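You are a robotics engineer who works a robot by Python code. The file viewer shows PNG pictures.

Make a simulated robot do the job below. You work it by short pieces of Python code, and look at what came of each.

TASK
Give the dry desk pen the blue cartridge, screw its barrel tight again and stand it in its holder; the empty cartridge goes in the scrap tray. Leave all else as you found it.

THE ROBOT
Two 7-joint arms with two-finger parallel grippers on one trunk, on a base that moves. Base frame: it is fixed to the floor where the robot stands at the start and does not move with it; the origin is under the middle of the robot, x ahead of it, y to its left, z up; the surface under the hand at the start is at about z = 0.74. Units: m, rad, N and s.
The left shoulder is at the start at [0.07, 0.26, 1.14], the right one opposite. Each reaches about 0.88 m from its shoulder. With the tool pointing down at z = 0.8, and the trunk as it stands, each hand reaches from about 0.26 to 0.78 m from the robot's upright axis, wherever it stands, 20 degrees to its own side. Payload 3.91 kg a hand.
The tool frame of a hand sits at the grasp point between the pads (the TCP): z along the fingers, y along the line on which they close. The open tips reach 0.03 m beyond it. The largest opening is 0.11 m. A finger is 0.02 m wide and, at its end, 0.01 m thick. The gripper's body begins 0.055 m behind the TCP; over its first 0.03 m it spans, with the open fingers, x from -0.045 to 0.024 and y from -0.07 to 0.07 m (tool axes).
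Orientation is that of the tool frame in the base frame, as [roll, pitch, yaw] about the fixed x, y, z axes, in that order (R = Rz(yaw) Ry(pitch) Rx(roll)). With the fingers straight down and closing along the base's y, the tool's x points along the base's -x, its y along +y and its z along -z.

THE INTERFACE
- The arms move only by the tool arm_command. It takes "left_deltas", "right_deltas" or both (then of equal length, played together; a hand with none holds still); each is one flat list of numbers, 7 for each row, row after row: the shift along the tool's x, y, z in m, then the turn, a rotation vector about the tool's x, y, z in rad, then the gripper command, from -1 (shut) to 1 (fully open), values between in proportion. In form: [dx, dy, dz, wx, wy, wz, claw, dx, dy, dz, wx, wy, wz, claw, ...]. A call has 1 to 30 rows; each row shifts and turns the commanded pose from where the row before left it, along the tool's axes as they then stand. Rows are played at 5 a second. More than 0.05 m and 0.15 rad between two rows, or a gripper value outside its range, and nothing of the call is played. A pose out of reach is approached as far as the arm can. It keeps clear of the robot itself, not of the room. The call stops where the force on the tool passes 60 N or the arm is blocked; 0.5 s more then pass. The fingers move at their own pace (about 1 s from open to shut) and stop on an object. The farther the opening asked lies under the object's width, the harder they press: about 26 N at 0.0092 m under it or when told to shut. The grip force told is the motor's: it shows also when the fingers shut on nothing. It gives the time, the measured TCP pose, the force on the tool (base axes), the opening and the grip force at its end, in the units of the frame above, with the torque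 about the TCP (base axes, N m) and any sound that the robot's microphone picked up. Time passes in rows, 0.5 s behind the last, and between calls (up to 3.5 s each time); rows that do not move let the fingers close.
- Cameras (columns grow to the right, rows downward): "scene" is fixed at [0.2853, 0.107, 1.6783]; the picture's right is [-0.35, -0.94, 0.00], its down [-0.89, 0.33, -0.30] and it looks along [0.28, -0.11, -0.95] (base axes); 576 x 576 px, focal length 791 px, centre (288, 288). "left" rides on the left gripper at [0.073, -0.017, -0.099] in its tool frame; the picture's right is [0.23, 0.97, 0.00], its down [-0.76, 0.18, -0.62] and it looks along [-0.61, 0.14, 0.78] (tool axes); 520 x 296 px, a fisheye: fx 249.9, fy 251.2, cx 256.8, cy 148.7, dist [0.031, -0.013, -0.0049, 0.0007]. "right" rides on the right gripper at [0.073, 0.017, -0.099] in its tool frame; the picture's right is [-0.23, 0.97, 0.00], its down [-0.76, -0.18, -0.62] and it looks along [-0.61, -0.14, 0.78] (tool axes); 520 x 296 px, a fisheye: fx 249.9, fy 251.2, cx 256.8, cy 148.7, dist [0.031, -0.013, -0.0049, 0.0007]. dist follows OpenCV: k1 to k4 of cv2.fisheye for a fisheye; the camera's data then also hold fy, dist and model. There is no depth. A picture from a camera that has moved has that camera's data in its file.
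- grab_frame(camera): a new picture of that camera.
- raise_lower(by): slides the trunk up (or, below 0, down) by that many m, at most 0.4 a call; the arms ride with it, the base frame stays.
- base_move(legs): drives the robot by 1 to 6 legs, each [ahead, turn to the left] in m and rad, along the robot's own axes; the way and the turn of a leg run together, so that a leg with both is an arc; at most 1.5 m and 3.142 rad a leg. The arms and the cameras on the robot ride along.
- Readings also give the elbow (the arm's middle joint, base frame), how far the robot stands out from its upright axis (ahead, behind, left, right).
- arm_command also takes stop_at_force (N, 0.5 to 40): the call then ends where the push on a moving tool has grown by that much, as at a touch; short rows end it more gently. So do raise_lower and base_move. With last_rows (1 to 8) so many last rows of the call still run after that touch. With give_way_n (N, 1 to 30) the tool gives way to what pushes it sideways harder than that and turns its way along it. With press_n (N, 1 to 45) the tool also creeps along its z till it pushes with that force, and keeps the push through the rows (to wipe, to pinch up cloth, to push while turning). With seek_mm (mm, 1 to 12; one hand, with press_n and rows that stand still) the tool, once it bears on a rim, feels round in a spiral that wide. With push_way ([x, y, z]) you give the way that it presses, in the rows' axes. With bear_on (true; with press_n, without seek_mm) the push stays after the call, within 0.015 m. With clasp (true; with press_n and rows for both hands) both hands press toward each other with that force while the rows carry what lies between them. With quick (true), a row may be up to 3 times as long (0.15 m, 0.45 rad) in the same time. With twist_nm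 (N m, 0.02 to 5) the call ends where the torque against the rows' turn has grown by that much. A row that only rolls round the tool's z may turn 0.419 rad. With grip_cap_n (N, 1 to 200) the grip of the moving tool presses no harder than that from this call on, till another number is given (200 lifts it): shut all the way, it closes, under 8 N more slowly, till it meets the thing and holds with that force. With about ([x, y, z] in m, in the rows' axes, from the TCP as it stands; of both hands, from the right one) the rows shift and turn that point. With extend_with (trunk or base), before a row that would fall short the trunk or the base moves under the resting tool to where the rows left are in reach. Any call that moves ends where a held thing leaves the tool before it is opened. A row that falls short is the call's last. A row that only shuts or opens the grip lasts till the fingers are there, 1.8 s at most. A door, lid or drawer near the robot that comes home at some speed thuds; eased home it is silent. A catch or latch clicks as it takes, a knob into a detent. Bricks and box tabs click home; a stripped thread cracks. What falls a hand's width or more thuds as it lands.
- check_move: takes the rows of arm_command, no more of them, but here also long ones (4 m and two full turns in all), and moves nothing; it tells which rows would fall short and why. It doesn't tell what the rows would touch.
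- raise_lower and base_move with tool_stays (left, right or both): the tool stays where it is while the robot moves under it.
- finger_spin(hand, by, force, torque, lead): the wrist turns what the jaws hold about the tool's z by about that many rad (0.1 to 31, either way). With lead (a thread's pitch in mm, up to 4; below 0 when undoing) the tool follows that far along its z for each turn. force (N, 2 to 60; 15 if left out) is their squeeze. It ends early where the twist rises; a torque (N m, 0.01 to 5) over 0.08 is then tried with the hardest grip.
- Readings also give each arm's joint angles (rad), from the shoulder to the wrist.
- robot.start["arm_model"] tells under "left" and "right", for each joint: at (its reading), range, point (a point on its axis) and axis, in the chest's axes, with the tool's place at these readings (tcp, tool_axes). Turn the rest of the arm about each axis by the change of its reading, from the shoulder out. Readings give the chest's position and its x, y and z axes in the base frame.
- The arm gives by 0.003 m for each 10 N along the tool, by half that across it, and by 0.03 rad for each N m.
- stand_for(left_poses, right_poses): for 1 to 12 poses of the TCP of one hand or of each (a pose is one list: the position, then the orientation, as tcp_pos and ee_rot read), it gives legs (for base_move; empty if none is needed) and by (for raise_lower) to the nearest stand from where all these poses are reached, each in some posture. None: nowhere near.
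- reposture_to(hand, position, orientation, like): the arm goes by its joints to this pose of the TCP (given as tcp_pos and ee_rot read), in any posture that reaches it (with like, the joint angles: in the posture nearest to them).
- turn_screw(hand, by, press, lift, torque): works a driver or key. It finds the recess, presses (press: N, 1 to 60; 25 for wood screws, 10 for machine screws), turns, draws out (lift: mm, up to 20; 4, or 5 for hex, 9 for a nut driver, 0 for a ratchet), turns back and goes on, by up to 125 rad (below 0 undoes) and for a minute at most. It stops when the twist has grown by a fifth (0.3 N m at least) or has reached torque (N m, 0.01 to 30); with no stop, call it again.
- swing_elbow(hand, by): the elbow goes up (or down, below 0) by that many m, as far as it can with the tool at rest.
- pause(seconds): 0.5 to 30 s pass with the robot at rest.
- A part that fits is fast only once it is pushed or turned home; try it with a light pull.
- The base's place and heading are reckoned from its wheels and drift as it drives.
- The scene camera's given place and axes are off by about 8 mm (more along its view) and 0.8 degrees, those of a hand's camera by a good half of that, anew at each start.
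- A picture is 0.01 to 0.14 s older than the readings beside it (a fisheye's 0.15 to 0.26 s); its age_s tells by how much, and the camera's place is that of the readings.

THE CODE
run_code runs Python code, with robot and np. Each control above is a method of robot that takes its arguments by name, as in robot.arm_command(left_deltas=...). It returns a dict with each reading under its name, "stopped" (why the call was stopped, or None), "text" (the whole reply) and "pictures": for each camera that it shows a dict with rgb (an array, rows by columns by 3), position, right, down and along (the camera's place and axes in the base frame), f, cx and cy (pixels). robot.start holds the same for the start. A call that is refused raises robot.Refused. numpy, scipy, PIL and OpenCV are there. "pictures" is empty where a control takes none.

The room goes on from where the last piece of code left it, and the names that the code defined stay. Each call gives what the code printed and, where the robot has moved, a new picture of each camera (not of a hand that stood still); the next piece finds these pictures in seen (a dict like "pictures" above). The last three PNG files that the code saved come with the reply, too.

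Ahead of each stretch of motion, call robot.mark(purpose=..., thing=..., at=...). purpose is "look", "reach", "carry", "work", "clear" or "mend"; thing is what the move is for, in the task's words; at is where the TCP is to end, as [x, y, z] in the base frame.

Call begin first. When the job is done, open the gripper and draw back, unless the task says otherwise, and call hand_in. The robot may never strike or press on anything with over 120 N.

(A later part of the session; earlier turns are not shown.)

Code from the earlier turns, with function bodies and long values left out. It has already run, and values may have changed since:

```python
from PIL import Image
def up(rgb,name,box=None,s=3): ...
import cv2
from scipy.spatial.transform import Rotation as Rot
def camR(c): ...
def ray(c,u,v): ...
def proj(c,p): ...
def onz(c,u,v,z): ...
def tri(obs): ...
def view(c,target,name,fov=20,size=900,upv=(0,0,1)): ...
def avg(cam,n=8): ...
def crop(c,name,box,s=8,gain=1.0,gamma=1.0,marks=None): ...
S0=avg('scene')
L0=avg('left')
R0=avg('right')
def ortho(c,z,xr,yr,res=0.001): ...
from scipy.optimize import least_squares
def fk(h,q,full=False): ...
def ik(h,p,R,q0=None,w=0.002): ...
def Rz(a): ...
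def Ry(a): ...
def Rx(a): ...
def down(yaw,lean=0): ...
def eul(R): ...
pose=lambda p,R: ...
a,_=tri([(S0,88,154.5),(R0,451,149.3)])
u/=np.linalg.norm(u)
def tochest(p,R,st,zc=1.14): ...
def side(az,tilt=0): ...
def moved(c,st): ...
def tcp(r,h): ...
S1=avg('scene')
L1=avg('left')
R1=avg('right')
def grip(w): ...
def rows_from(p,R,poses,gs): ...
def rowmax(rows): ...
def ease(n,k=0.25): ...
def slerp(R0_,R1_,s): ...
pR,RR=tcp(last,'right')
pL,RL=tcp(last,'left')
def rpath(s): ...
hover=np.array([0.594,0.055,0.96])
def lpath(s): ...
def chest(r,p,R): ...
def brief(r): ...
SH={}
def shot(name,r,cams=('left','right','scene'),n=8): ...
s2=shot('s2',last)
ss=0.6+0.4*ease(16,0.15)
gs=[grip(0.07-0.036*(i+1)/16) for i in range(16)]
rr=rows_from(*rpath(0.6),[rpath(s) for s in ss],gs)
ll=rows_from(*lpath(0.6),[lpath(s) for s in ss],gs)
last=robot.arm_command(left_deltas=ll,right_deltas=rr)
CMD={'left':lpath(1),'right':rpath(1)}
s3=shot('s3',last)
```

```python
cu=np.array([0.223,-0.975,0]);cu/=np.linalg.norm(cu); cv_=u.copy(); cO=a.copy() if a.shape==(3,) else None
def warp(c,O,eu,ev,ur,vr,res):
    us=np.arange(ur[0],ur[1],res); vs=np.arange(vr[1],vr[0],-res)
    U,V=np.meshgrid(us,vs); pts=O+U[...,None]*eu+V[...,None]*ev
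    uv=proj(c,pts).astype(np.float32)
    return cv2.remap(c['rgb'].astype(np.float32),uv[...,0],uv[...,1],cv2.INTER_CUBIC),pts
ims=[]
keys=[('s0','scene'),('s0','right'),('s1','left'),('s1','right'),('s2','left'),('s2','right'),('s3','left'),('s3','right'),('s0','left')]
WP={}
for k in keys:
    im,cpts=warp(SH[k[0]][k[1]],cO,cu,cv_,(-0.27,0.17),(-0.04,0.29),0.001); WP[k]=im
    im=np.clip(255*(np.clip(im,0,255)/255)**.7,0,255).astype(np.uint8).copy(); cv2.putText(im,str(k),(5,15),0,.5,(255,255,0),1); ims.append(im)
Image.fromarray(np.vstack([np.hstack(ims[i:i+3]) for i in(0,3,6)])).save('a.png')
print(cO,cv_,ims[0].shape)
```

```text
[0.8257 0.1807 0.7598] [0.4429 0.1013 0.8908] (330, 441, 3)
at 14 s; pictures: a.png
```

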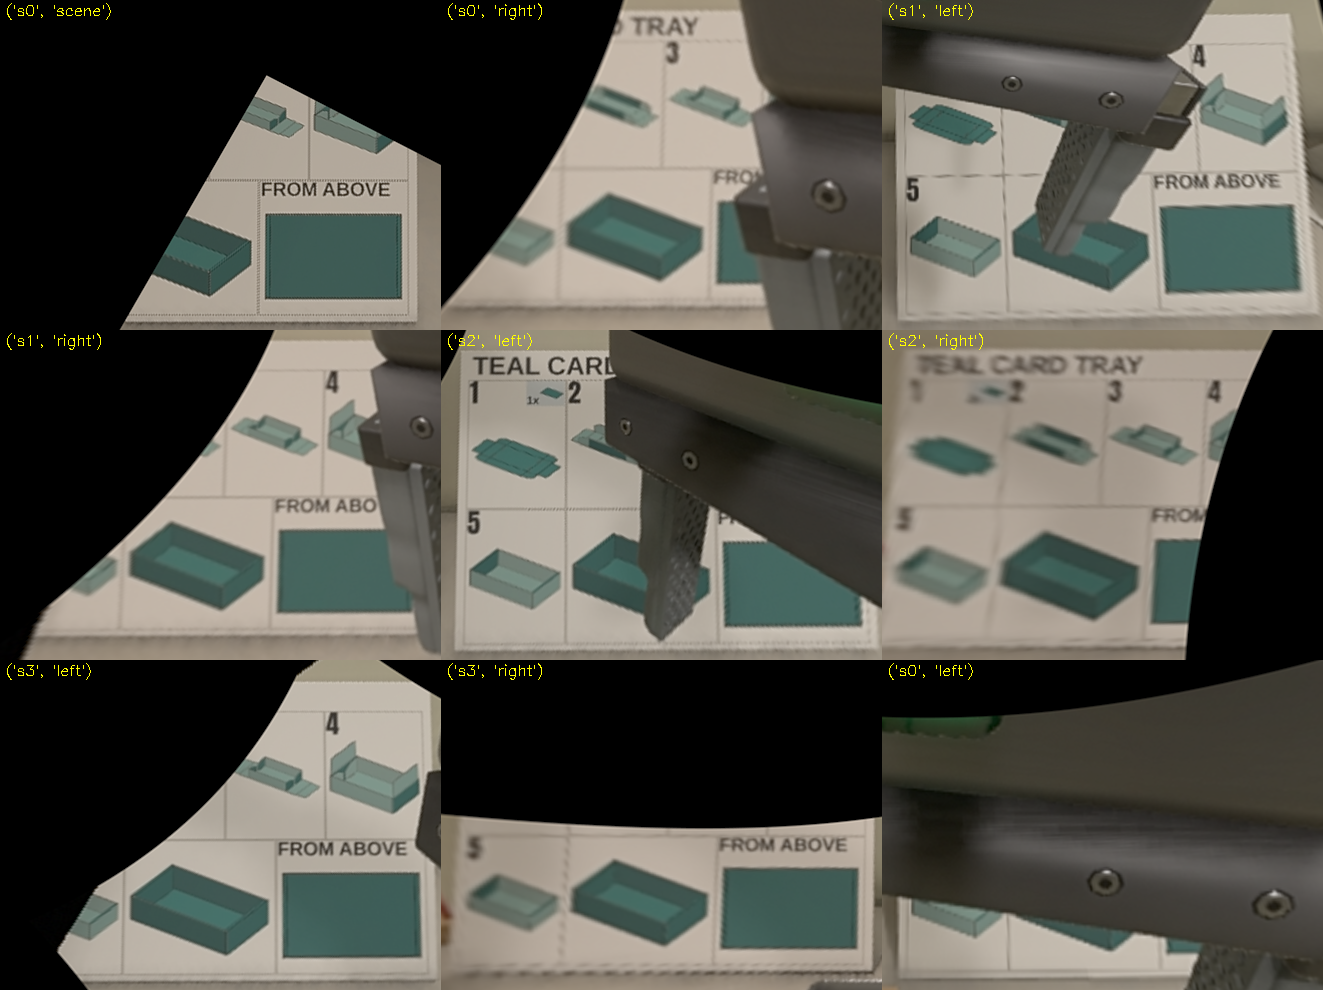

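```python
OBS=[] # (shot,cam,landmark,u,v,sigma)
refs={('s3','left'):dict(G1=(283,297),G2=(283,213),G3=(419,213),G4=(419,298),B1=(172,205),B2=(131,243),B3=(228,295),B4=(268,255),T3=(305,128),T4=(345,90),N4=(333,63),F=(295,189),E=(392,189),T4b=(395,150)),
      ('s2','left'):dict(C1=(57,222),C2=(93,275),C3=(32,245),N5=(33,192),T1=(75,128))}
def gray(im): return cv2.GaussianBlur(im.mean(2).astype(np.float32),(0,0),1.2)
LM0={}
for rk,dd in refs.items():
    for nm,(x,y) in dd.items():
        hs=13; T=gray(WP[rk])[y-hs:y+hs+1,x-hs:x+hs+1]; got=[]
        P3=lambda x,y:cO+(-0.27+x*0.001)*cu+(0.29-y*0.001)*cv_
        LM0[nm]=P3(x,y)
        for k in keys:
            G=np.pad(gray(WP[k]),50); sr=27
            M=cv2.matchTemplate(G[y+50-hs-sr:y+50+hs+sr+1,x+50-hs-sr:x+50+hs+sr+1],T,cv2.TM_CCOEFF_NORMED)
            j,i=np.unravel_index(np.argmax(M),M.shape)
            if M[j,i]<(0.94 if nm[0] in'GB' else 0.88) or min(i,j)==0 or max(i,j)==2*sr: continue
            di=0.5*(M[j,i-1]-M[j,i+1])/(M[j,i-1]-2*M[j,i]+M[j,i+1]); dj=0.5*(M[j-1,i]-M[j+1,i])/(M[j-1,i]-2*M[j,i]+M[j+1,i])
            uv=proj(SH[k[0]][k[1]],P3(x+i+di-sr,y+j+dj-sr)); OBS.append((k[0],k[1],nm,uv[0],uv[1],0.4)); got.append((k[0]+k[1][0],int(i-sr),int(j-sr),round(float(M[j,i]),2)))
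        print(nm,got)
crop(s3['right'],'a.png',(205,85,325,150),10,gamma=.8)
crop(s3['left'],'b.png',(195,75,305,145),10,gamma=.45)
im1=crop(L0,None,(140,70,180,120),10,gamma=.5);im2=crop(L0,None,(315,105,355,155),10,gamma=.5);im3=crop(R0,None,(160,112,200,162),10,gamma=.5);im4=crop(R0,None,(340,78,380,128),10,gamma=.5)
im5=crop(s2['left'],None,(165,75,205,125),10,gamma=.5);im6=crop(s2['left'],None,(290,100,330,150),10,gamma=.5);im7=crop(s2['right'],None,(185,108,225,158),10,gamma=.5);im8=crop(s2['right'],None,(308,82,348,132),10,gamma=.5)
Image.fromarray(np.vstack([np.hstack([im1,im2,im3,im4]),np.hstack([im5,im6,im7,im8])])).save('c.png')
```

```text
G1 [('s0s', -18, 1, 0.99), ('s0r', -7, -14, 0.99), ('s1l', 0, -5, 0.99), ('s1r', -6, -15, 1.0), ('s2l', 1, -1, 0.99), ('s2r', -14, -4, 0.99), ('s3l', 0, 0, 1.0), ('s3r', -3, -9, 1.0), ('s0l', 2, -4, 0.99)]
G2 [('s0s', -17, 1, 1.0), ('s0r', -6, -12, 0.99), ('s1l', -4, -6, 0.99), ('s1r', -4, -13, 1.0), ('s2l', -1, -1, 0.99), ('s2r', -10, -3, 0.98), ('s3l', 0, 0, 1.0), ('s3r', 0, -5, 0.99)]
G3 [('s0s', -18, 2, 0.98), ('s1l', -7, -8, 0.98), ('s3l', 0, 0, 1.0), ('s3r', -2, -5, 0.98)]
G4 [('s0s', -20, 2, 0.99), ('s1l', -2, -6, 0.99), ('s2l', 0, -1, 1.0), ('s3l', 0, 0, 1.0), ('s3r', -5, -8, 0.99)]
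B1 [('s0s', -13, 7, 1.0), ('s0r', -5, -11, 0.99), ('s1r', -1, -13, 1.0), ('s2l', 1, -1, 0.99), ('s2r', -9, -4, 0.99), ('s3l', 0, 0, 1.0), ('s3r', 1, -5, 1.0)]
B2 [('s0s', 16, -11, 0.95), ('s0r', -5, -12, 0.98), ('s1l', 0, -5, 1.0), ('s1r', -1, -13, 0.99), ('s2l', 1, -1, 1.0), ('s2r', -12, -3, 0.97), ('s3l', 0, 0, 1.0), ('s3r', 0, -6, 0.99)]
B3 [('s0s', -17, 1, 1.0), ('s0r', -7, -14, 1.0), ('s1l', 1, -4, 1.0), ('s1r', -5, -15, 1.0), ('s2r', -14, -4, 0.99), ('s3l', 0, 0, 1.0), ('s3r', -3, -9, 1.0), ('s0l', 2, -4, 1.0)]
B4 [('s0s', -17, 1, 1.0), ('s0r', -7, -14, 0.99), ('s1l', -2, -4, 0.99), ('s1r', -5, -14, 1.0), ('s2l', 0, 0, 1.0), ('s2r', -12, -5, 0.98), ('s3l', 0, 0, 1.0), ('s3r', -2, -8, 0.99)]
T3 [('s0s', -16, -1, 0.99), ('s1r', -1, -12, 0.99), ('s2r', -4, -3, 0.99), ('s3l', 0, 0, 1.0)]
T4 [('s0s', -17, -10, 0.99), ('s1r', -1, -12, 1.0), ('s3l', 0, 0, 1.0)]
N4 [('s1l', -16, -7, 0.98), ('s1r', 0, -11, 0.99), ('s2r', 0, -2, 0.98), ('s3l', 0, 0, 1.0)]
F [('s0s', -17, 0, 0.97), ('s0r', -6, -12, 0.91), ('s1l', -6, -7, 0.96), ('s1r', -3, -13, 0.98), ('s2r', -8, -3, 0.93), ('s3l', 0, 0, 1.0), ('s3r', 0, -4, 0.96)]
E [('s0s', -17, 1, 0.95), ('s1l', -9, -8, 0.96), ('s3l', 0, 0, 1.0), ('s3r', -1, -4, 0.98)]
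T4b [('s0s', 26, -22, 0.99), ('s1l', -12, -8, 1.0), ('s3l', 0, 0, 1.0), ('s3r', 18, -12, 1.0)]
C1 [('s0r', -15, -10, 1.0), ('s1l', -1, -2, 0.99), ('s2l', 0, 0, 1.0), ('s2r', -12, -3, 0.98), ('s3l', 14, -9, 0.9), ('s3r', 0, -5, 0.99)]
C2 [('s0s', 20, 16, 1.0), ('s0r', -7, -13, 0.99), ('s1l', 0, -2, 1.0), ('s1r', -2, -13, 0.98), ('s2l', 0, 0, 1.0), ('s2r', -16, -4, 0.99), ('s3l', -2, 1, 1.0), ('s3r', -3, -7, 0.99), ('s0l', 2, -2, 0.99)]
C3 [('s0r', -20, 6, 1.0), ('s1l', 0, -2, 0.99), ('s1r', 3, 4, 1.0), ('s2l', 0, 0, 1.0), ('s2r', -12, -4, 0.96), ('s3l', 7, -17, 0.98), ('s3r', -1, -6, 0.97)]
N5 [('s1l', -2, -3, 0.98), ('s2l', 0, 0, 1.0), ('s2r', -10, -3, 0.9), ('s3r', 1, -4, 0.92)]
T1 [('s0r', 17, 8, 1.0), ('s1l', -11, -6, 0.97), ('s2l', 0, 0, 1.0), ('s2r', -4, -2, 0.94), ('s3r', 14, 11, 0.98)]
at 14 s; pictures: a.png, b.png, c.png
```

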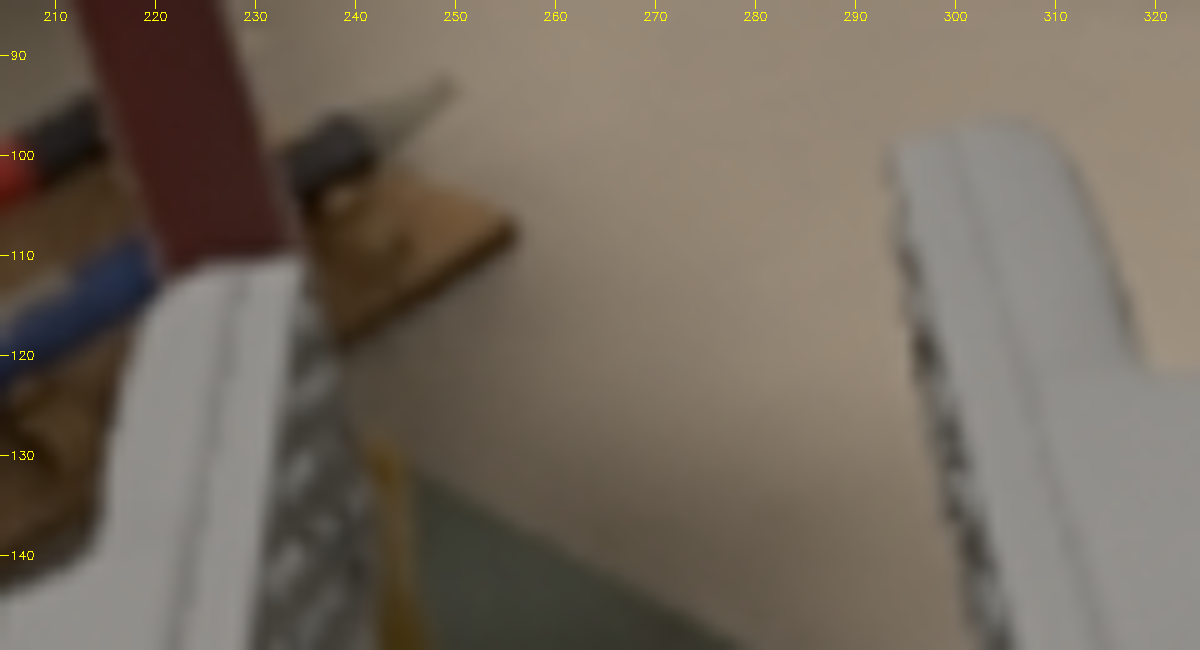

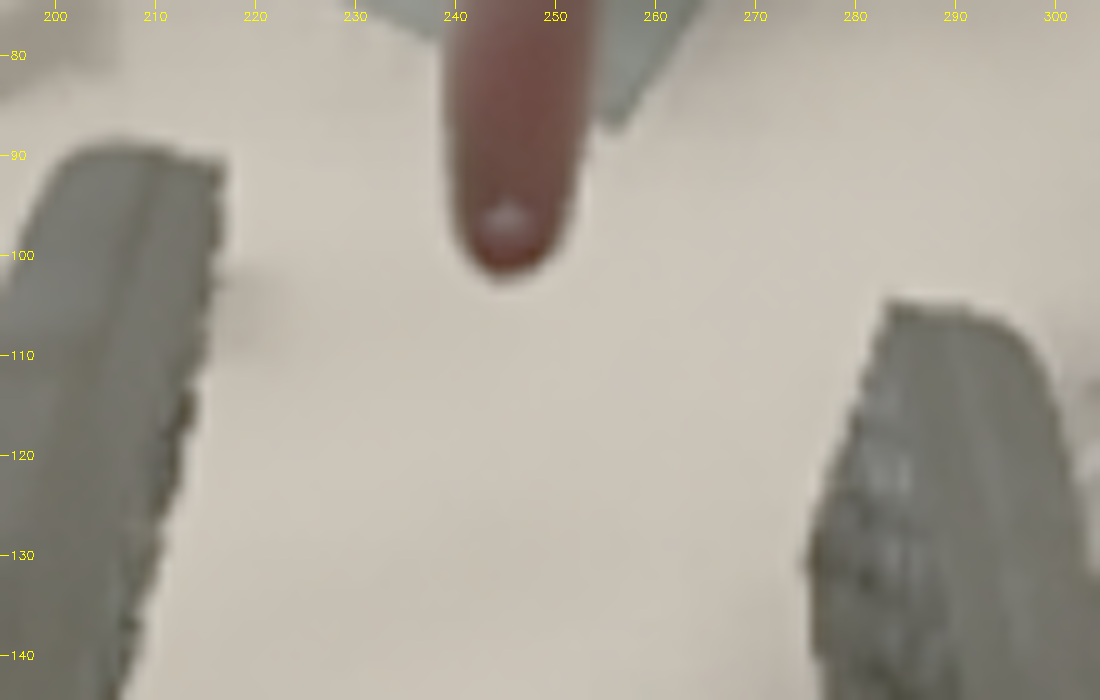

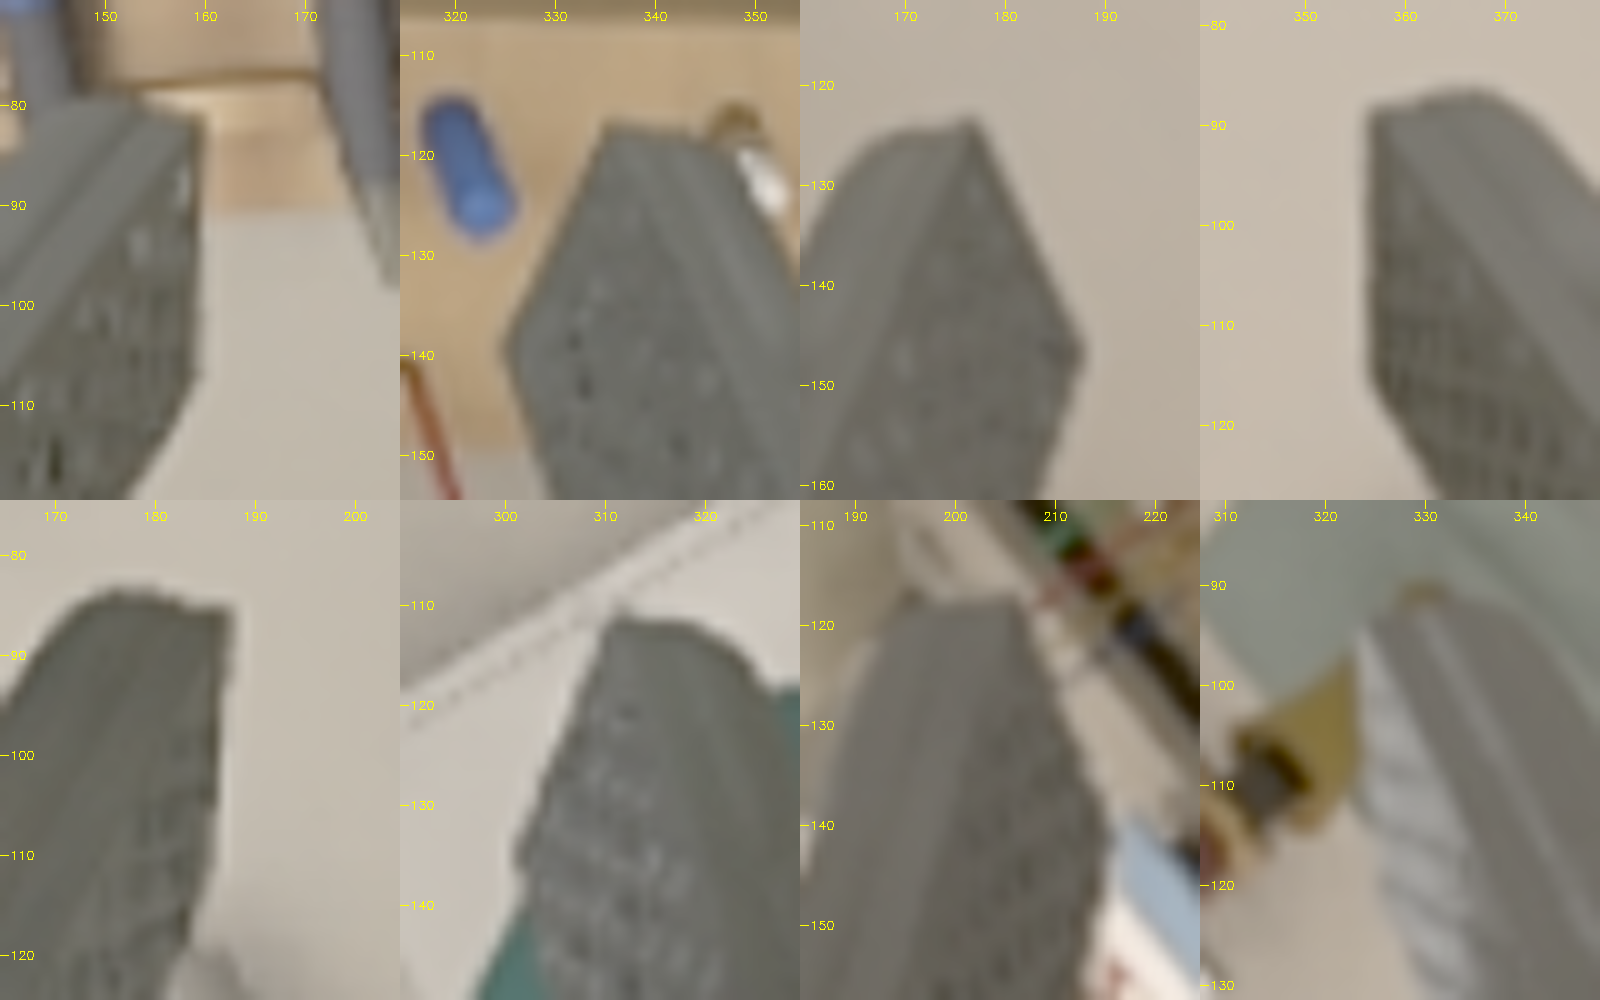

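```python
FO=[('left',.1101,-1,1,160.2,81.2),('left',.1101,-1,-1,159.5,107.2),('left',.1101,1,1,334.8,116.2),('left',.1101,1,-1,324.4,139.3),
('right',.1099,-1,1,176.8,122.8),('right',.1099,-1,-1,188,147),('right',.1099,1,1,356,88.2),('right',.1099,1,-1,356.3,115.7),
('left',.0698,-1,1,188,85.2),('left',.0698,-1,-1,185.8,111),('left',.0698,1,1,310.2,110.6),('left',.0698,1,-1,300.6,135.5),
('right',.0698,-1,1,206.5,116.8),('right',.0698,-1,-1,215.8,142),('right',.0698,1,1,323.2,93.8),
('left',.0339,-1,1,217,90.3),('left',.0339,1,1,283,104.3),('left',.0339,1,-1,274.8,131),('right',.0339,-1,1,234.6,110.3),('right',.0339,1,1,293.7,98.3)]
MAN=[('s0','scene','top',230.3,238.5,.6),('s0','scene','rim',236,272.2,.4),('s0','scene','foot',237.3,281.5,.5),
('s2','left','top',85.8,94.3,.6),('s2','left','rim',130,56,.4),('s2','left','foot',141,47.8,.5),
('s3','left','top',245,97.5,.7),('s3','left','rim',249.2,51.5,.5),('s3','left','foot',249.6,44,.6),
('s2','right','top',255.3,158,.6),('s2','right','rim',314.5,109.3,.8),('s3','right','top',200.2,26.8,.5),
('s0','right','top',475.5,98.5,.7),('s0','right','rim',432.7,65.2,.5),('s0','right','foot',420.7,57,.6),
('s0','left','top',13.5,89.5,.7),('s0','left','rim',59.8,56.5,.5),('s0','left','foot',72.5,49,.6),
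('s0','scene','Ha',254.2,238.4,.7),('s2','left','Ha',139.5,85,.7),('s3','left','Ha',256,88,.7),('s2','right','Ha',331,58.3,.8),('s3','right','Ha',300.3,161,.8),('s0','left','Ha',60,72.5,.7),
('s0','scene','Hb',286.8,284.8,.7),('s2','left','Hb',106.3,52.7,.7),('s3','left','Hb',205.7,62.5,.7),('s2','right','Hb',367.8,102.3,.8),('s0','left','Hb',49,34,.7),
('s0','scene','Hc',187.7,279.4,.7),('s2','left','Hc',181,43.7,.8),('s2','right','Hc',304.3,89.5,.8),('s0','left','Hc',101,64.5,.8),
('s1','left','btop',396.5,111.3,.6),('s3','right','btop',221,23,.5),('s1','left','bbase',382.7,95,.5),('s3','right','bbase',224.8,38,.5),
('s1','left','rtop',335.5,112.3,.6),('s3','right','rtop',238.7,22.3,.5),('s1','left','rbase',326.5,95,.5),('s0','left','rbase',316.5,191.5,.6),('s3','right','rbase',242.5,38.7,.6)]
LM0.update(top=np.array([.594,.055,.907]),rim=np.array([.594,.055,.8]),foot=np.array([.594,.055,.76]),Ha=np.array([.636,.02,.76]),Hb=np.array([.56,0,.76]),Hc=np.array([.62,.11,.76]),btop=np.array([.79,.63,.82]),bbase=np.array([.79,.63,.77]),rtop=np.array([.81,.53,.82]),rbase=np.array([.81,.53,.77]))
# nominal mounts in tool frame
MOUNT={}
for h in('left','right'):
    ps=[];Rs=[]
    for k in('s0','s1','s2'):
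        p,R=tcp(SH[k]['r'],h); c=SH[k][h]; ps.append(R.T@(c['position']-p)); Rs.append(Rot.from_matrix(R.T@camR(c)))
    MOUNT[h]=(np.mean(ps,0),Rot.concatenate(Rs).mean().as_matrix()); print(h,np.array(ps))
def rv(w): return cv2.Rodrigues(np.asarray(w,float))[0]
def setpose(c,p,R):
    d={k:c[k] for k in c if k not in('position','right','down','along')}; d.update(position=p,right=R[:,0],down=R[:,1],along=R[:,2]); return d
def corr(c,x):
    R=camR(c); return setpose(c,c['position']+R@x[:3],R@rv(x[3:6]))
def solve(obs,verbose=True):
    lms=sorted({o[2] for o in obs}); shots=sorted({(o[0],o[1]) for o in obs if o[1]!='scene'})
    n0=24; n1=n0+6*len(shots)
    x0=np.r_[np.zeros(21),0.03,0.009,0.0,np.zeros(6*len(shots)),np.concatenate([LM0[l] for l in lms])]
    ci={'scene':0,'left':6,'right':12}
    groups={}
    for o in obs: groups.setdefault((o[0],o[1]),[]).append(o)
    GI={k:(np.array([lms.index(o[2]) for o in g]),np.array([o[3:5] for o in g]),np.array([o[5] for o in g])) for k,g in groups.items()}
    def f(x,det=False):
        X=x[n1:].reshape(-1,3); res=[]; dd={}
        for k,(idx,uv,sg) in GI.items():
            c=corr(SH[k[0]][k[1]],x[ci[k[1]]:ci[k[1]]+6])
            if k[1]!='scene':
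                j=n0+6*shots.index(k); c=corr(c,x[j:j+6])
                if k[0]=='s0':
                    Rb=Rz(x[20]); c=setpose(c,Rb@c['position']+[x[18],x[19],0],Rb@camR(c))
            e=proj(c,X[idx])-uv; res.append((e/sg[:,None]).ravel()); dd[k]=e
        fe=[]
        for h in('left','right'):
            c=corr(setpose(SH['s0'][h],*MOUNT[h]),x[ci[h]:ci[h]+6]); F=np.array([o[1:] for o in FO if o[0]==h])
            e=proj(c,np.stack([F[:,2]*x[22],F[:,1]*(F[:,0]/2+x[23]),np.full(len(F),x[21])],1))-F[:,3:5]; res.append(e.ravel()/0.5); fe.append(e)
        res+=[x[0:3]/0.008,x[3:6]/0.014,x[6:9]/0.004,x[9:12]/0.008,x[12:15]/0.004,x[15:18]/0.008,x[18:21]/[.005,.005,.01],[(x[21]-0.03)/0.004,x[23]/0.001],x[n0:n1]/np.tile([.0004]*3+[.001]*3,len(shots))]
        if det: return dd,fe
        return np.concatenate(res)
    s=least_squares(f,x0,loss='soft_l1',f_scale=1.5,x_scale=0.001,max_nfev=60)
    dd,fe=f(s.x,True); keep=[]
    for k,g in groups.items():
        for o,e in zip(g,dd[k]):
            if np.linalg.norm(e)<max(1.5,3*o[5]): keep.append(o)
            elif verbose: print('drop',o[:3],e.round(1))
    return s,lms,s.x[n1:].reshape(-1,3),keep,dd,fe
obs=OBS+MAN
# prefilter by per-picture median offset on the card
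def pre(o):
    return o[3:5]-proj(SH[o[0]][o[1]],LM0[o[2]])
good=[]
for k in keys:
    g=[o for o in OBS if (o[0],o[1])==k]; e=np.array([pre(o) for o in g]); m=np.median(e,0)
    good+=[o for o,ee in zip(g,e) if np.linalg.norm(ee-m)<5]
cnt={}
for o in good: cnt[o[2]]=cnt.get(o[2],0)+1
obs=[o for o in good if cnt[o[2]]>1]+MAN
s,lms,X,keep,dd,fe=solve(obs)
s,lms,X,keep,dd,fe=solve(keep)
print(s.x[:24].reshape(4,6)); print({k:np.sqrt((e**2).mean()).round(2) for k,e in dd.items()}); print([e.round(1).tolist() for e in fe])
LM=dict(zip(lms,X))
for l in('top','rim','foot','Ha','Hb','Hc','btop','bbase','rtop','rbase','G1','G4'): print(l,LM[l])
cov=np.linalg.inv(s.jac.T@s.jac); sd=np.sqrt(np.diag(cov)); print(sd[:24].reshape(4,6)); i=len(s.x)-3*len(lms)+3*lms.index('top'); print(sd[i:i+3])
print(s.x[24:24+48].reshape(-1,6))
```

```text
left [[ 0.0723 -0.0187 -0.0988]
 [ 0.0733 -0.0183 -0.0986]
 [ 0.0741 -0.0175 -0.0978]]
right [[ 0.0733  0.0173 -0.0997]
 [ 0.0735  0.018  -0.0985]
 [ 0.0737  0.0166 -0.0996]]
drop ('s0', 'right', 'C1') [-1.8  1.2]
[[-0.0042 -0.0039 -0.0145  0.0089  0.0135 -0.0059]
 [ 0.0057  0.0019 -0.008  -0.0064  0.0044 -0.0015]
 [-0.0068 -0.003  -0.0058 -0.0036  0.0033 -0.0035]
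 [ 0.0006  0.0009 -0.0013  0.0296  0.0098  0.002 ]]
{('s0', 'scene'): np.float64(0.14), ('s0', 'right'): np.float64(0.23), ('s1', 'left'): np.float64(0.18), ('s1', 'right'): np.float64(0.14), ('s2', 'left'): np.float64(0.22), ('s2', 'right'): np.float64(0.24), ('s3', 'left'): np.float64(0.15), ('s3', 'right'): np.float64(0.18), ('s0', 'left'): np.float64(0.18)}
[[[-0.4, -1.0], [-0.5, 0.6], [2.2, 0.6], [1.3, 0.9], [3.6, 0.4], [3.0, 2.1], [-1.4, -0.7], [-1.8, -1.0], [3.8, 0.7], [-1.3, -0.6], [-1.6, -1.7]], [[0.1, 0.4], [0.1, -0.4], [0.3, -0.1], [0.1, -0.2], [-1.1, -0.2], [-0.5, -0.7], [1.2, -0.5], [-1.6, 0.4], [1.2, 0.2]]]
top [0.5961 0.0496 0.9083]
rim [0.5961 0.0493 0.7983]
foot [0.5967 0.0487 0.761 ]
Ha [0.6442 0.0096 0.7595]
Hb [ 0.5718 -0.008   0.759 ]
Hc [0.6215 0.1054 0.7588]
btop [0.7927 0.6446 0.8194]
bbase [0.792  0.6438 0.7675]
rtop [0.8164 0.5484 0.8189]
rbase [0.815  0.5472 0.7675]
G1 [0.8263 0.174  0.7657]
G4 [0.8572 0.0426 0.7643]
[[0.0035 0.0033 0.0026 0.0035 0.0036 0.0018]
 [0.0004 0.0006 0.0007 0.0017 0.0015 0.0012]
 [0.0003 0.0006 0.0008 0.0014 0.0012 0.0011]
 [0.0008 0.0017 0.0021 0.0008 0.0001 0.0003]]
[0.0004 0.0006 0.0006]
[[ 0.0002 -0.0002  0.      0.0003  0.0005  0.0005]
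 [-0.0001  0.      0.0003  0.0003 -0.0023 -0.0004]
 [-0.0003  0.0003  0.0001 -0.0005 -0.0006  0.0006]
 [-0.0001  0.0003  0.     -0.0003 -0.0001  0.0008]
 [-0.0003 -0.0001 -0.0006 -0.0001 -0.0006 -0.001 ]
 [-0.      0.0003  0.0004 -0.0015  0.0012 -0.0003]
 [ 0.0004 -0.0002  0.      0.0004  0.0006 -0.0001]
 [ 0.0001  0.0002  0.      0.0002  0.0003 -0.0001]]
at 14 s; pictures: none, as the robot has not moved
```

```python
g=robot.grab_frame(camera='left'); print(g.keys(), g['text'], g['pictures']['left']['age_s'])
n3={c:avg(c) for c in('left','right')}
for h in('left','right'):
    print(n3[h]['position'],s3[h]['position'],np.abs(n3[h]['rgb']-s3[h]['rgb']).mean())
Image.fromarray(np.vstack([crop(s3['left'],None,(195,75,305,125),10,gamma=.45),crop(n3['left'],None,(195,75,305,125),10,gamma=.45)])).save('a.png')
Image.fromarray(np.vstack([crop(s3['right'],None,(205,85,325,135),10,gamma=.8),crop(n3['right'],None,(205,85,325,135),10,gamma=.8)])).save('b.png')
```

```text
dict_keys(['stopped', 'text', 'taken', 'pictures']) taken 0.238
[0.544  0.1078 1.0597] [0.544  0.1078 1.0597] 1.6920543139293138
[ 0.5571 -0.1594  0.929 ] [ 0.5571 -0.1594  0.929 ] 0.9062667836105336
at 14 s; pictures: a.png, b.png
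```

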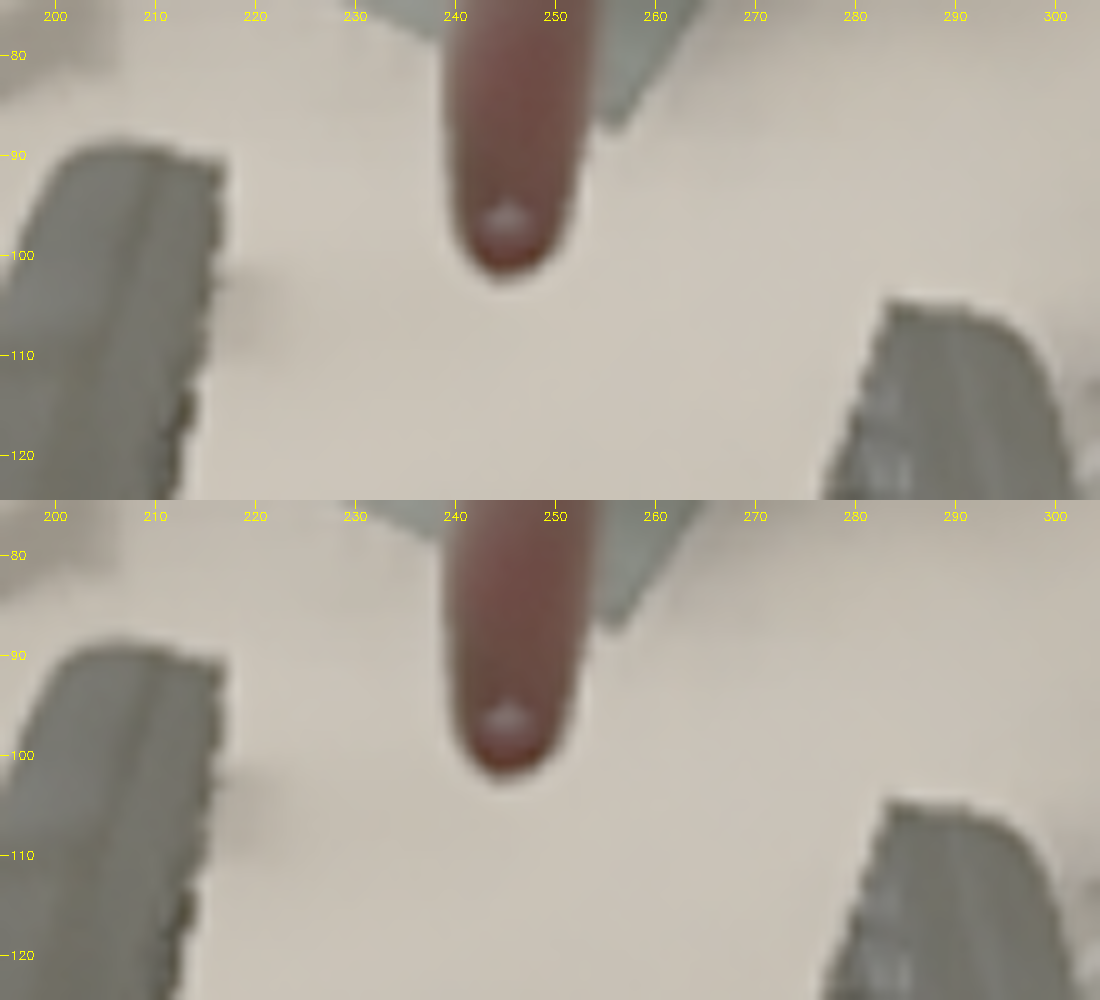

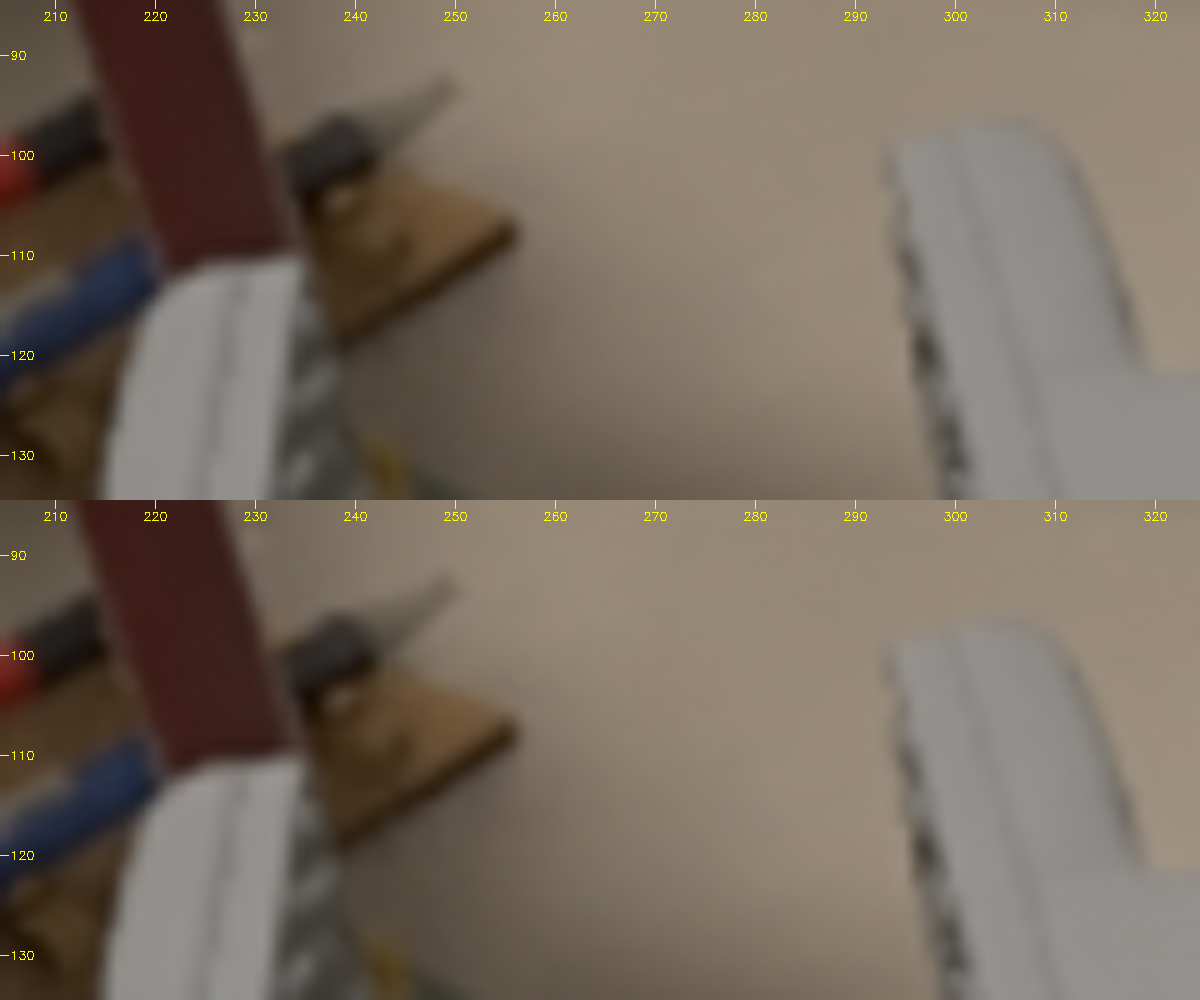

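```python
def solve(obs,verbose=True,xinit=None):
    lms=sorted({o[2] for o in obs}); shots=sorted({(o[0],o[1]) for o in obs if o[1]!='scene'})
    gk=sorted({(o[0],o[1]) for o in FO})
    n0=24; n1=n0+6*len(shots); n2=n1+len(gk)
    x0=np.r_[np.zeros(21),0.03,0.009,0.0,np.zeros(6*len(shots)),np.zeros(len(gk)),np.concatenate([LM0[l] for l in lms])]
    if xinit is not None: x0[:24]=xinit[:24]
    ci={'scene':0,'left':6,'right':12}
    groups={}
    for o in obs: groups.setdefault((o[0],o[1]),[]).append(o)
    GI={k:(np.array([lms.index(o[2]) for o in g]),np.array([o[3:5] for o in g]),np.array([o[5] for o in g])) for k,g in groups.items()}
    def cam(x,k):
        c=corr(SH[k[0]][k[1]],x[ci[k[1]]:ci[k[1]]+6])
        if k[1]!='scene':
            j=n0+6*shots.index(k); c=corr(c,x[j:j+6])
            if k[0]=='s0':
                Rb=Rz(x[20]); c=setpose(c,Rb@c['position']+[x[18],x[19],0],Rb@camR(c))
        return c
    def f(x,det=False):
        X=x[n2:].reshape(-1,3); res=[]; dd={}
        for k,(idx,uv,sg) in GI.items():
            e=proj(cam(x,k),X[idx])-uv; res.append((e/sg[:,None]).ravel()); dd[k]=e
        fe=[]
        for h in('left','right'):
            c=corr(setpose(SH['s0'][h],*MOUNT[h]),x[ci[h]:ci[h]+6]); F=np.array([o[1:] for o in FO if o[0]==h]); dg=np.array([x[n1+gk.index(o[:2])] for o in FO if o[0]==h])
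            e=proj(c,np.stack([F[:,2]*x[22],F[:,1]*(F[:,0]/2+dg/2+x[23]),np.full(len(F),x[21])],1))-F[:,3:5]; res.append(e.ravel()/0.4); fe.append(e)
        res+=[x[0:3]/0.008,x[3:6]/0.014,x[6:9]/0.005,x[9:12]/0.008,x[12:15]/0.005,x[15:18]/0.008,x[18:21]/[.005,.005,.01],[(x[21]-0.03)/0.004,x[23]/0.0005],x[n0:n1]/np.tile([.0004]*3+[.001]*3,len(shots)),x[n1:n2]/np.array([0.0001 if g[1]>0.1 else 0.01 for g in gk])]
        if det: return dd,fe
        return np.concatenate(res)
    s=least_squares(f,x0,loss='soft_l1',f_scale=1.5,x_scale=0.001,max_nfev=60)
    dd,fe=f(s.x,True)
    if verbose: print(s.x[:24].reshape(4,6),dict(zip(gk,s.x[n1:n2].round(4)))); print({k:float(np.sqrt((e**2).mean()).round(2)) for k,e in dd.items()}); print([e.round(1).tolist() for e in fe])
    return s,dict(zip(lms,s.x[n2:].reshape(-1,3))),{k:cam(s.x,k) for k in groups}
s,LM,CAMS=solve(keep,xinit=s.x)
XC={'scene':s.x[0:6],'left':s.x[6:12],'right':s.x[12:18]}
TC={h:corr(setpose(SH['s0'][h],*MOUNT[h]),XC[h]) for h in('left','right')}
def toolof(c,h):
    R=camR(c)@camR(TC[h]).T; return c['position']-R@TC[h]['position'],R
for l in('top','rim','foot','Ha','Hb','Hc','btop','bbase'): print(l,LM[l])
for h in('left','right'):
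    p,R=toolof(CAMS[('s3',h)],h); print(h,p,eul(R),'reading',tcp(last,h)[0],'cmd',CMD[h][0])
    print([R.T@(LM[l]-p) for l in('top','rim','foot')])
```

```text
[[-0.0027 -0.0054 -0.0119  0.0074  0.0114 -0.0056]
 [ 0.0064  0.0027 -0.0073 -0.0041  0.0032 -0.0012]
 [-0.0068 -0.0026 -0.0031 -0.0018  0.0048 -0.0038]
 [ 0.0006  0.002  -0.0025  0.0287  0.0096  0.0007]] {('left', 0.0339): np.float64(0.0056), ('left', 0.0698): np.float64(0.0053), ('left', 0.1101): np.float64(0.0), ('right', 0.0339): np.float64(0.0001), ('right', 0.0698): np.float64(-0.0002), ('right', 0.1099): np.float64(0.0)}
{('s0', 'scene'): 0.14, ('s0', 'right'): 0.18, ('s1', 'left'): 0.2, ('s1', 'right'): 0.1, ('s2', 'left'): 0.2, ('s2', 'right'): 0.21, ('s3', 'left'): 0.17, ('s3', 'right'): 0.16, ('s0', 'left'): 0.15}
[[[0.1, -0.6], [-0.0, 0.6], [0.2, 0.3], [-0.4, 0.5], [0.0, 0.0], [-0.3, 1.4], [0.1, -0.1], [-0.2, -0.7], [0.1, 0.3], [0.3, -0.0], [0.0, -1.4]], [[0.1, 0.4], [0.1, -0.3], [0.1, 0.0], [-0.0, 0.0], [-0.2, -0.3], [0.3, -0.8], [0.2, -0.2], [-0.3, 0.2], [-0.2, 0.6]]]
top [0.5967 0.0495 0.9074]
rim [0.5964 0.0495 0.798 ]
foot [0.5969 0.0491 0.7608]
Ha [0.6443 0.0101 0.7595]
Hb [ 0.572  -0.0074  0.7591]
Hc [0.6217 0.1057 0.7586]
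btop [0.7936 0.6449 0.8188]
bbase [0.7928 0.644  0.767 ]
left [0.5962 0.0537 0.961 ] [-3.1402  0.0018  2.0918] reading [0.5949 0.0533 0.9611] cmd [0.594 0.055 0.96 ]
[array([-0.0038, -0.0015,  0.0537]), array([-0.0034, -0.0016,  0.163 ]), array([-0.004 , -0.0014,  0.2003])]
right [ 0.5865 -0.0631  0.8557] [ 0.6995 -1.5685 -2.7365] reading [ 0.5866 -0.0642  0.856 ] cmd [ 0.5855 -0.0639  0.855 ]
[array([ 0.0516, -0.0414,  0.1053]), array([-0.0578, -0.0419,  0.105 ]), array([-0.095 , -0.0413,  0.1047])]
at 14 s; pictures: none, as the robot has not moved
```

```python
G={'left':grip(0.034),'right':grip(0.034)}
def play(paths,grips=None,still=1,**kw):
    """paths: {hand:[(p,R),...]} in commanded coordinates"""
    global last
    args={}
    for h,ps in paths.items():
        gs=(grips or {}).get(h,G[h])
        gs=[gs]*len(ps) if np.isscalar(gs) else list(gs)
        ps=list(ps)+[ps[-1]]*still; gs=gs+[gs[-1]]*still
        args[h+'_deltas']=rows_from(*CMD[h],ps,gs); G[h]=gs[-1]
    last=robot.arm_command(**args,**kw)
    for h,ps in paths.items(): CMD[h]=ps[-1]
    brief(last); return last
def line(h,p2,R2=None,n=8,k=0.25):
    p,R=CMD[h]; R2=R if R2 is None else R2
    return [(p+(np.array(p2)-p)*s,slerp(R,R2,s)) for s in ease(n,k)]
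def cal(c,h): return corr(c,XC[h])
def tcam(c,h):  # camera in tool frame with this picture
    d=dict(TC[h]); d['rgb']=c['rgb']; return d
p,R=CMD['left']
tgt=p+R@np.array([-0.0036,-0.0015,0.079])
path=[(p+(tgt-p)*np.array([min(1,s*3),min(1,s*3),s]),R) for s in ease(9)]
robot.mark(purpose='reach',thing='desk pen barrel',at=list(tgt))
play({'left':path},{'left':[grip(0.034)]*3+[grip(0.024)]*6},still=2)
s4=shot('s4',last)
crop(s4['left'],'a.png',(180,20,320,200),6,gamma=.55)
crop(s4['right'],'b.png',(140,0,290,150),7,gamma=.7)
```

```text
t 16.1 stopped None
left [0.5962, 0.0492, 0.8824] [-3.139, 0.002, 2.092] F [-0.2, -0.6, 0.7] T [0.02, 0.03, -0.04] gap 0.0239 0.1 q [1.913, -0.129, -1.957, 1.876, -1.061, 0.199, 2.564]
right [0.5867, -0.0642, 0.856] [-0.889, -1.571, -1.15] F [-0.5, 0.3, 0.1] T [0.01, -0.02, 0.01] gap 0.0339 0.0 q [0.991, 1.019, -2.053, 2.149, 0.595, 0.192, -2.332]
["left joints allow a turn about the tool's z of: [4.363, -0.524]"]
at 16 s; pictures: scene, right, left, a.png, b.png
```

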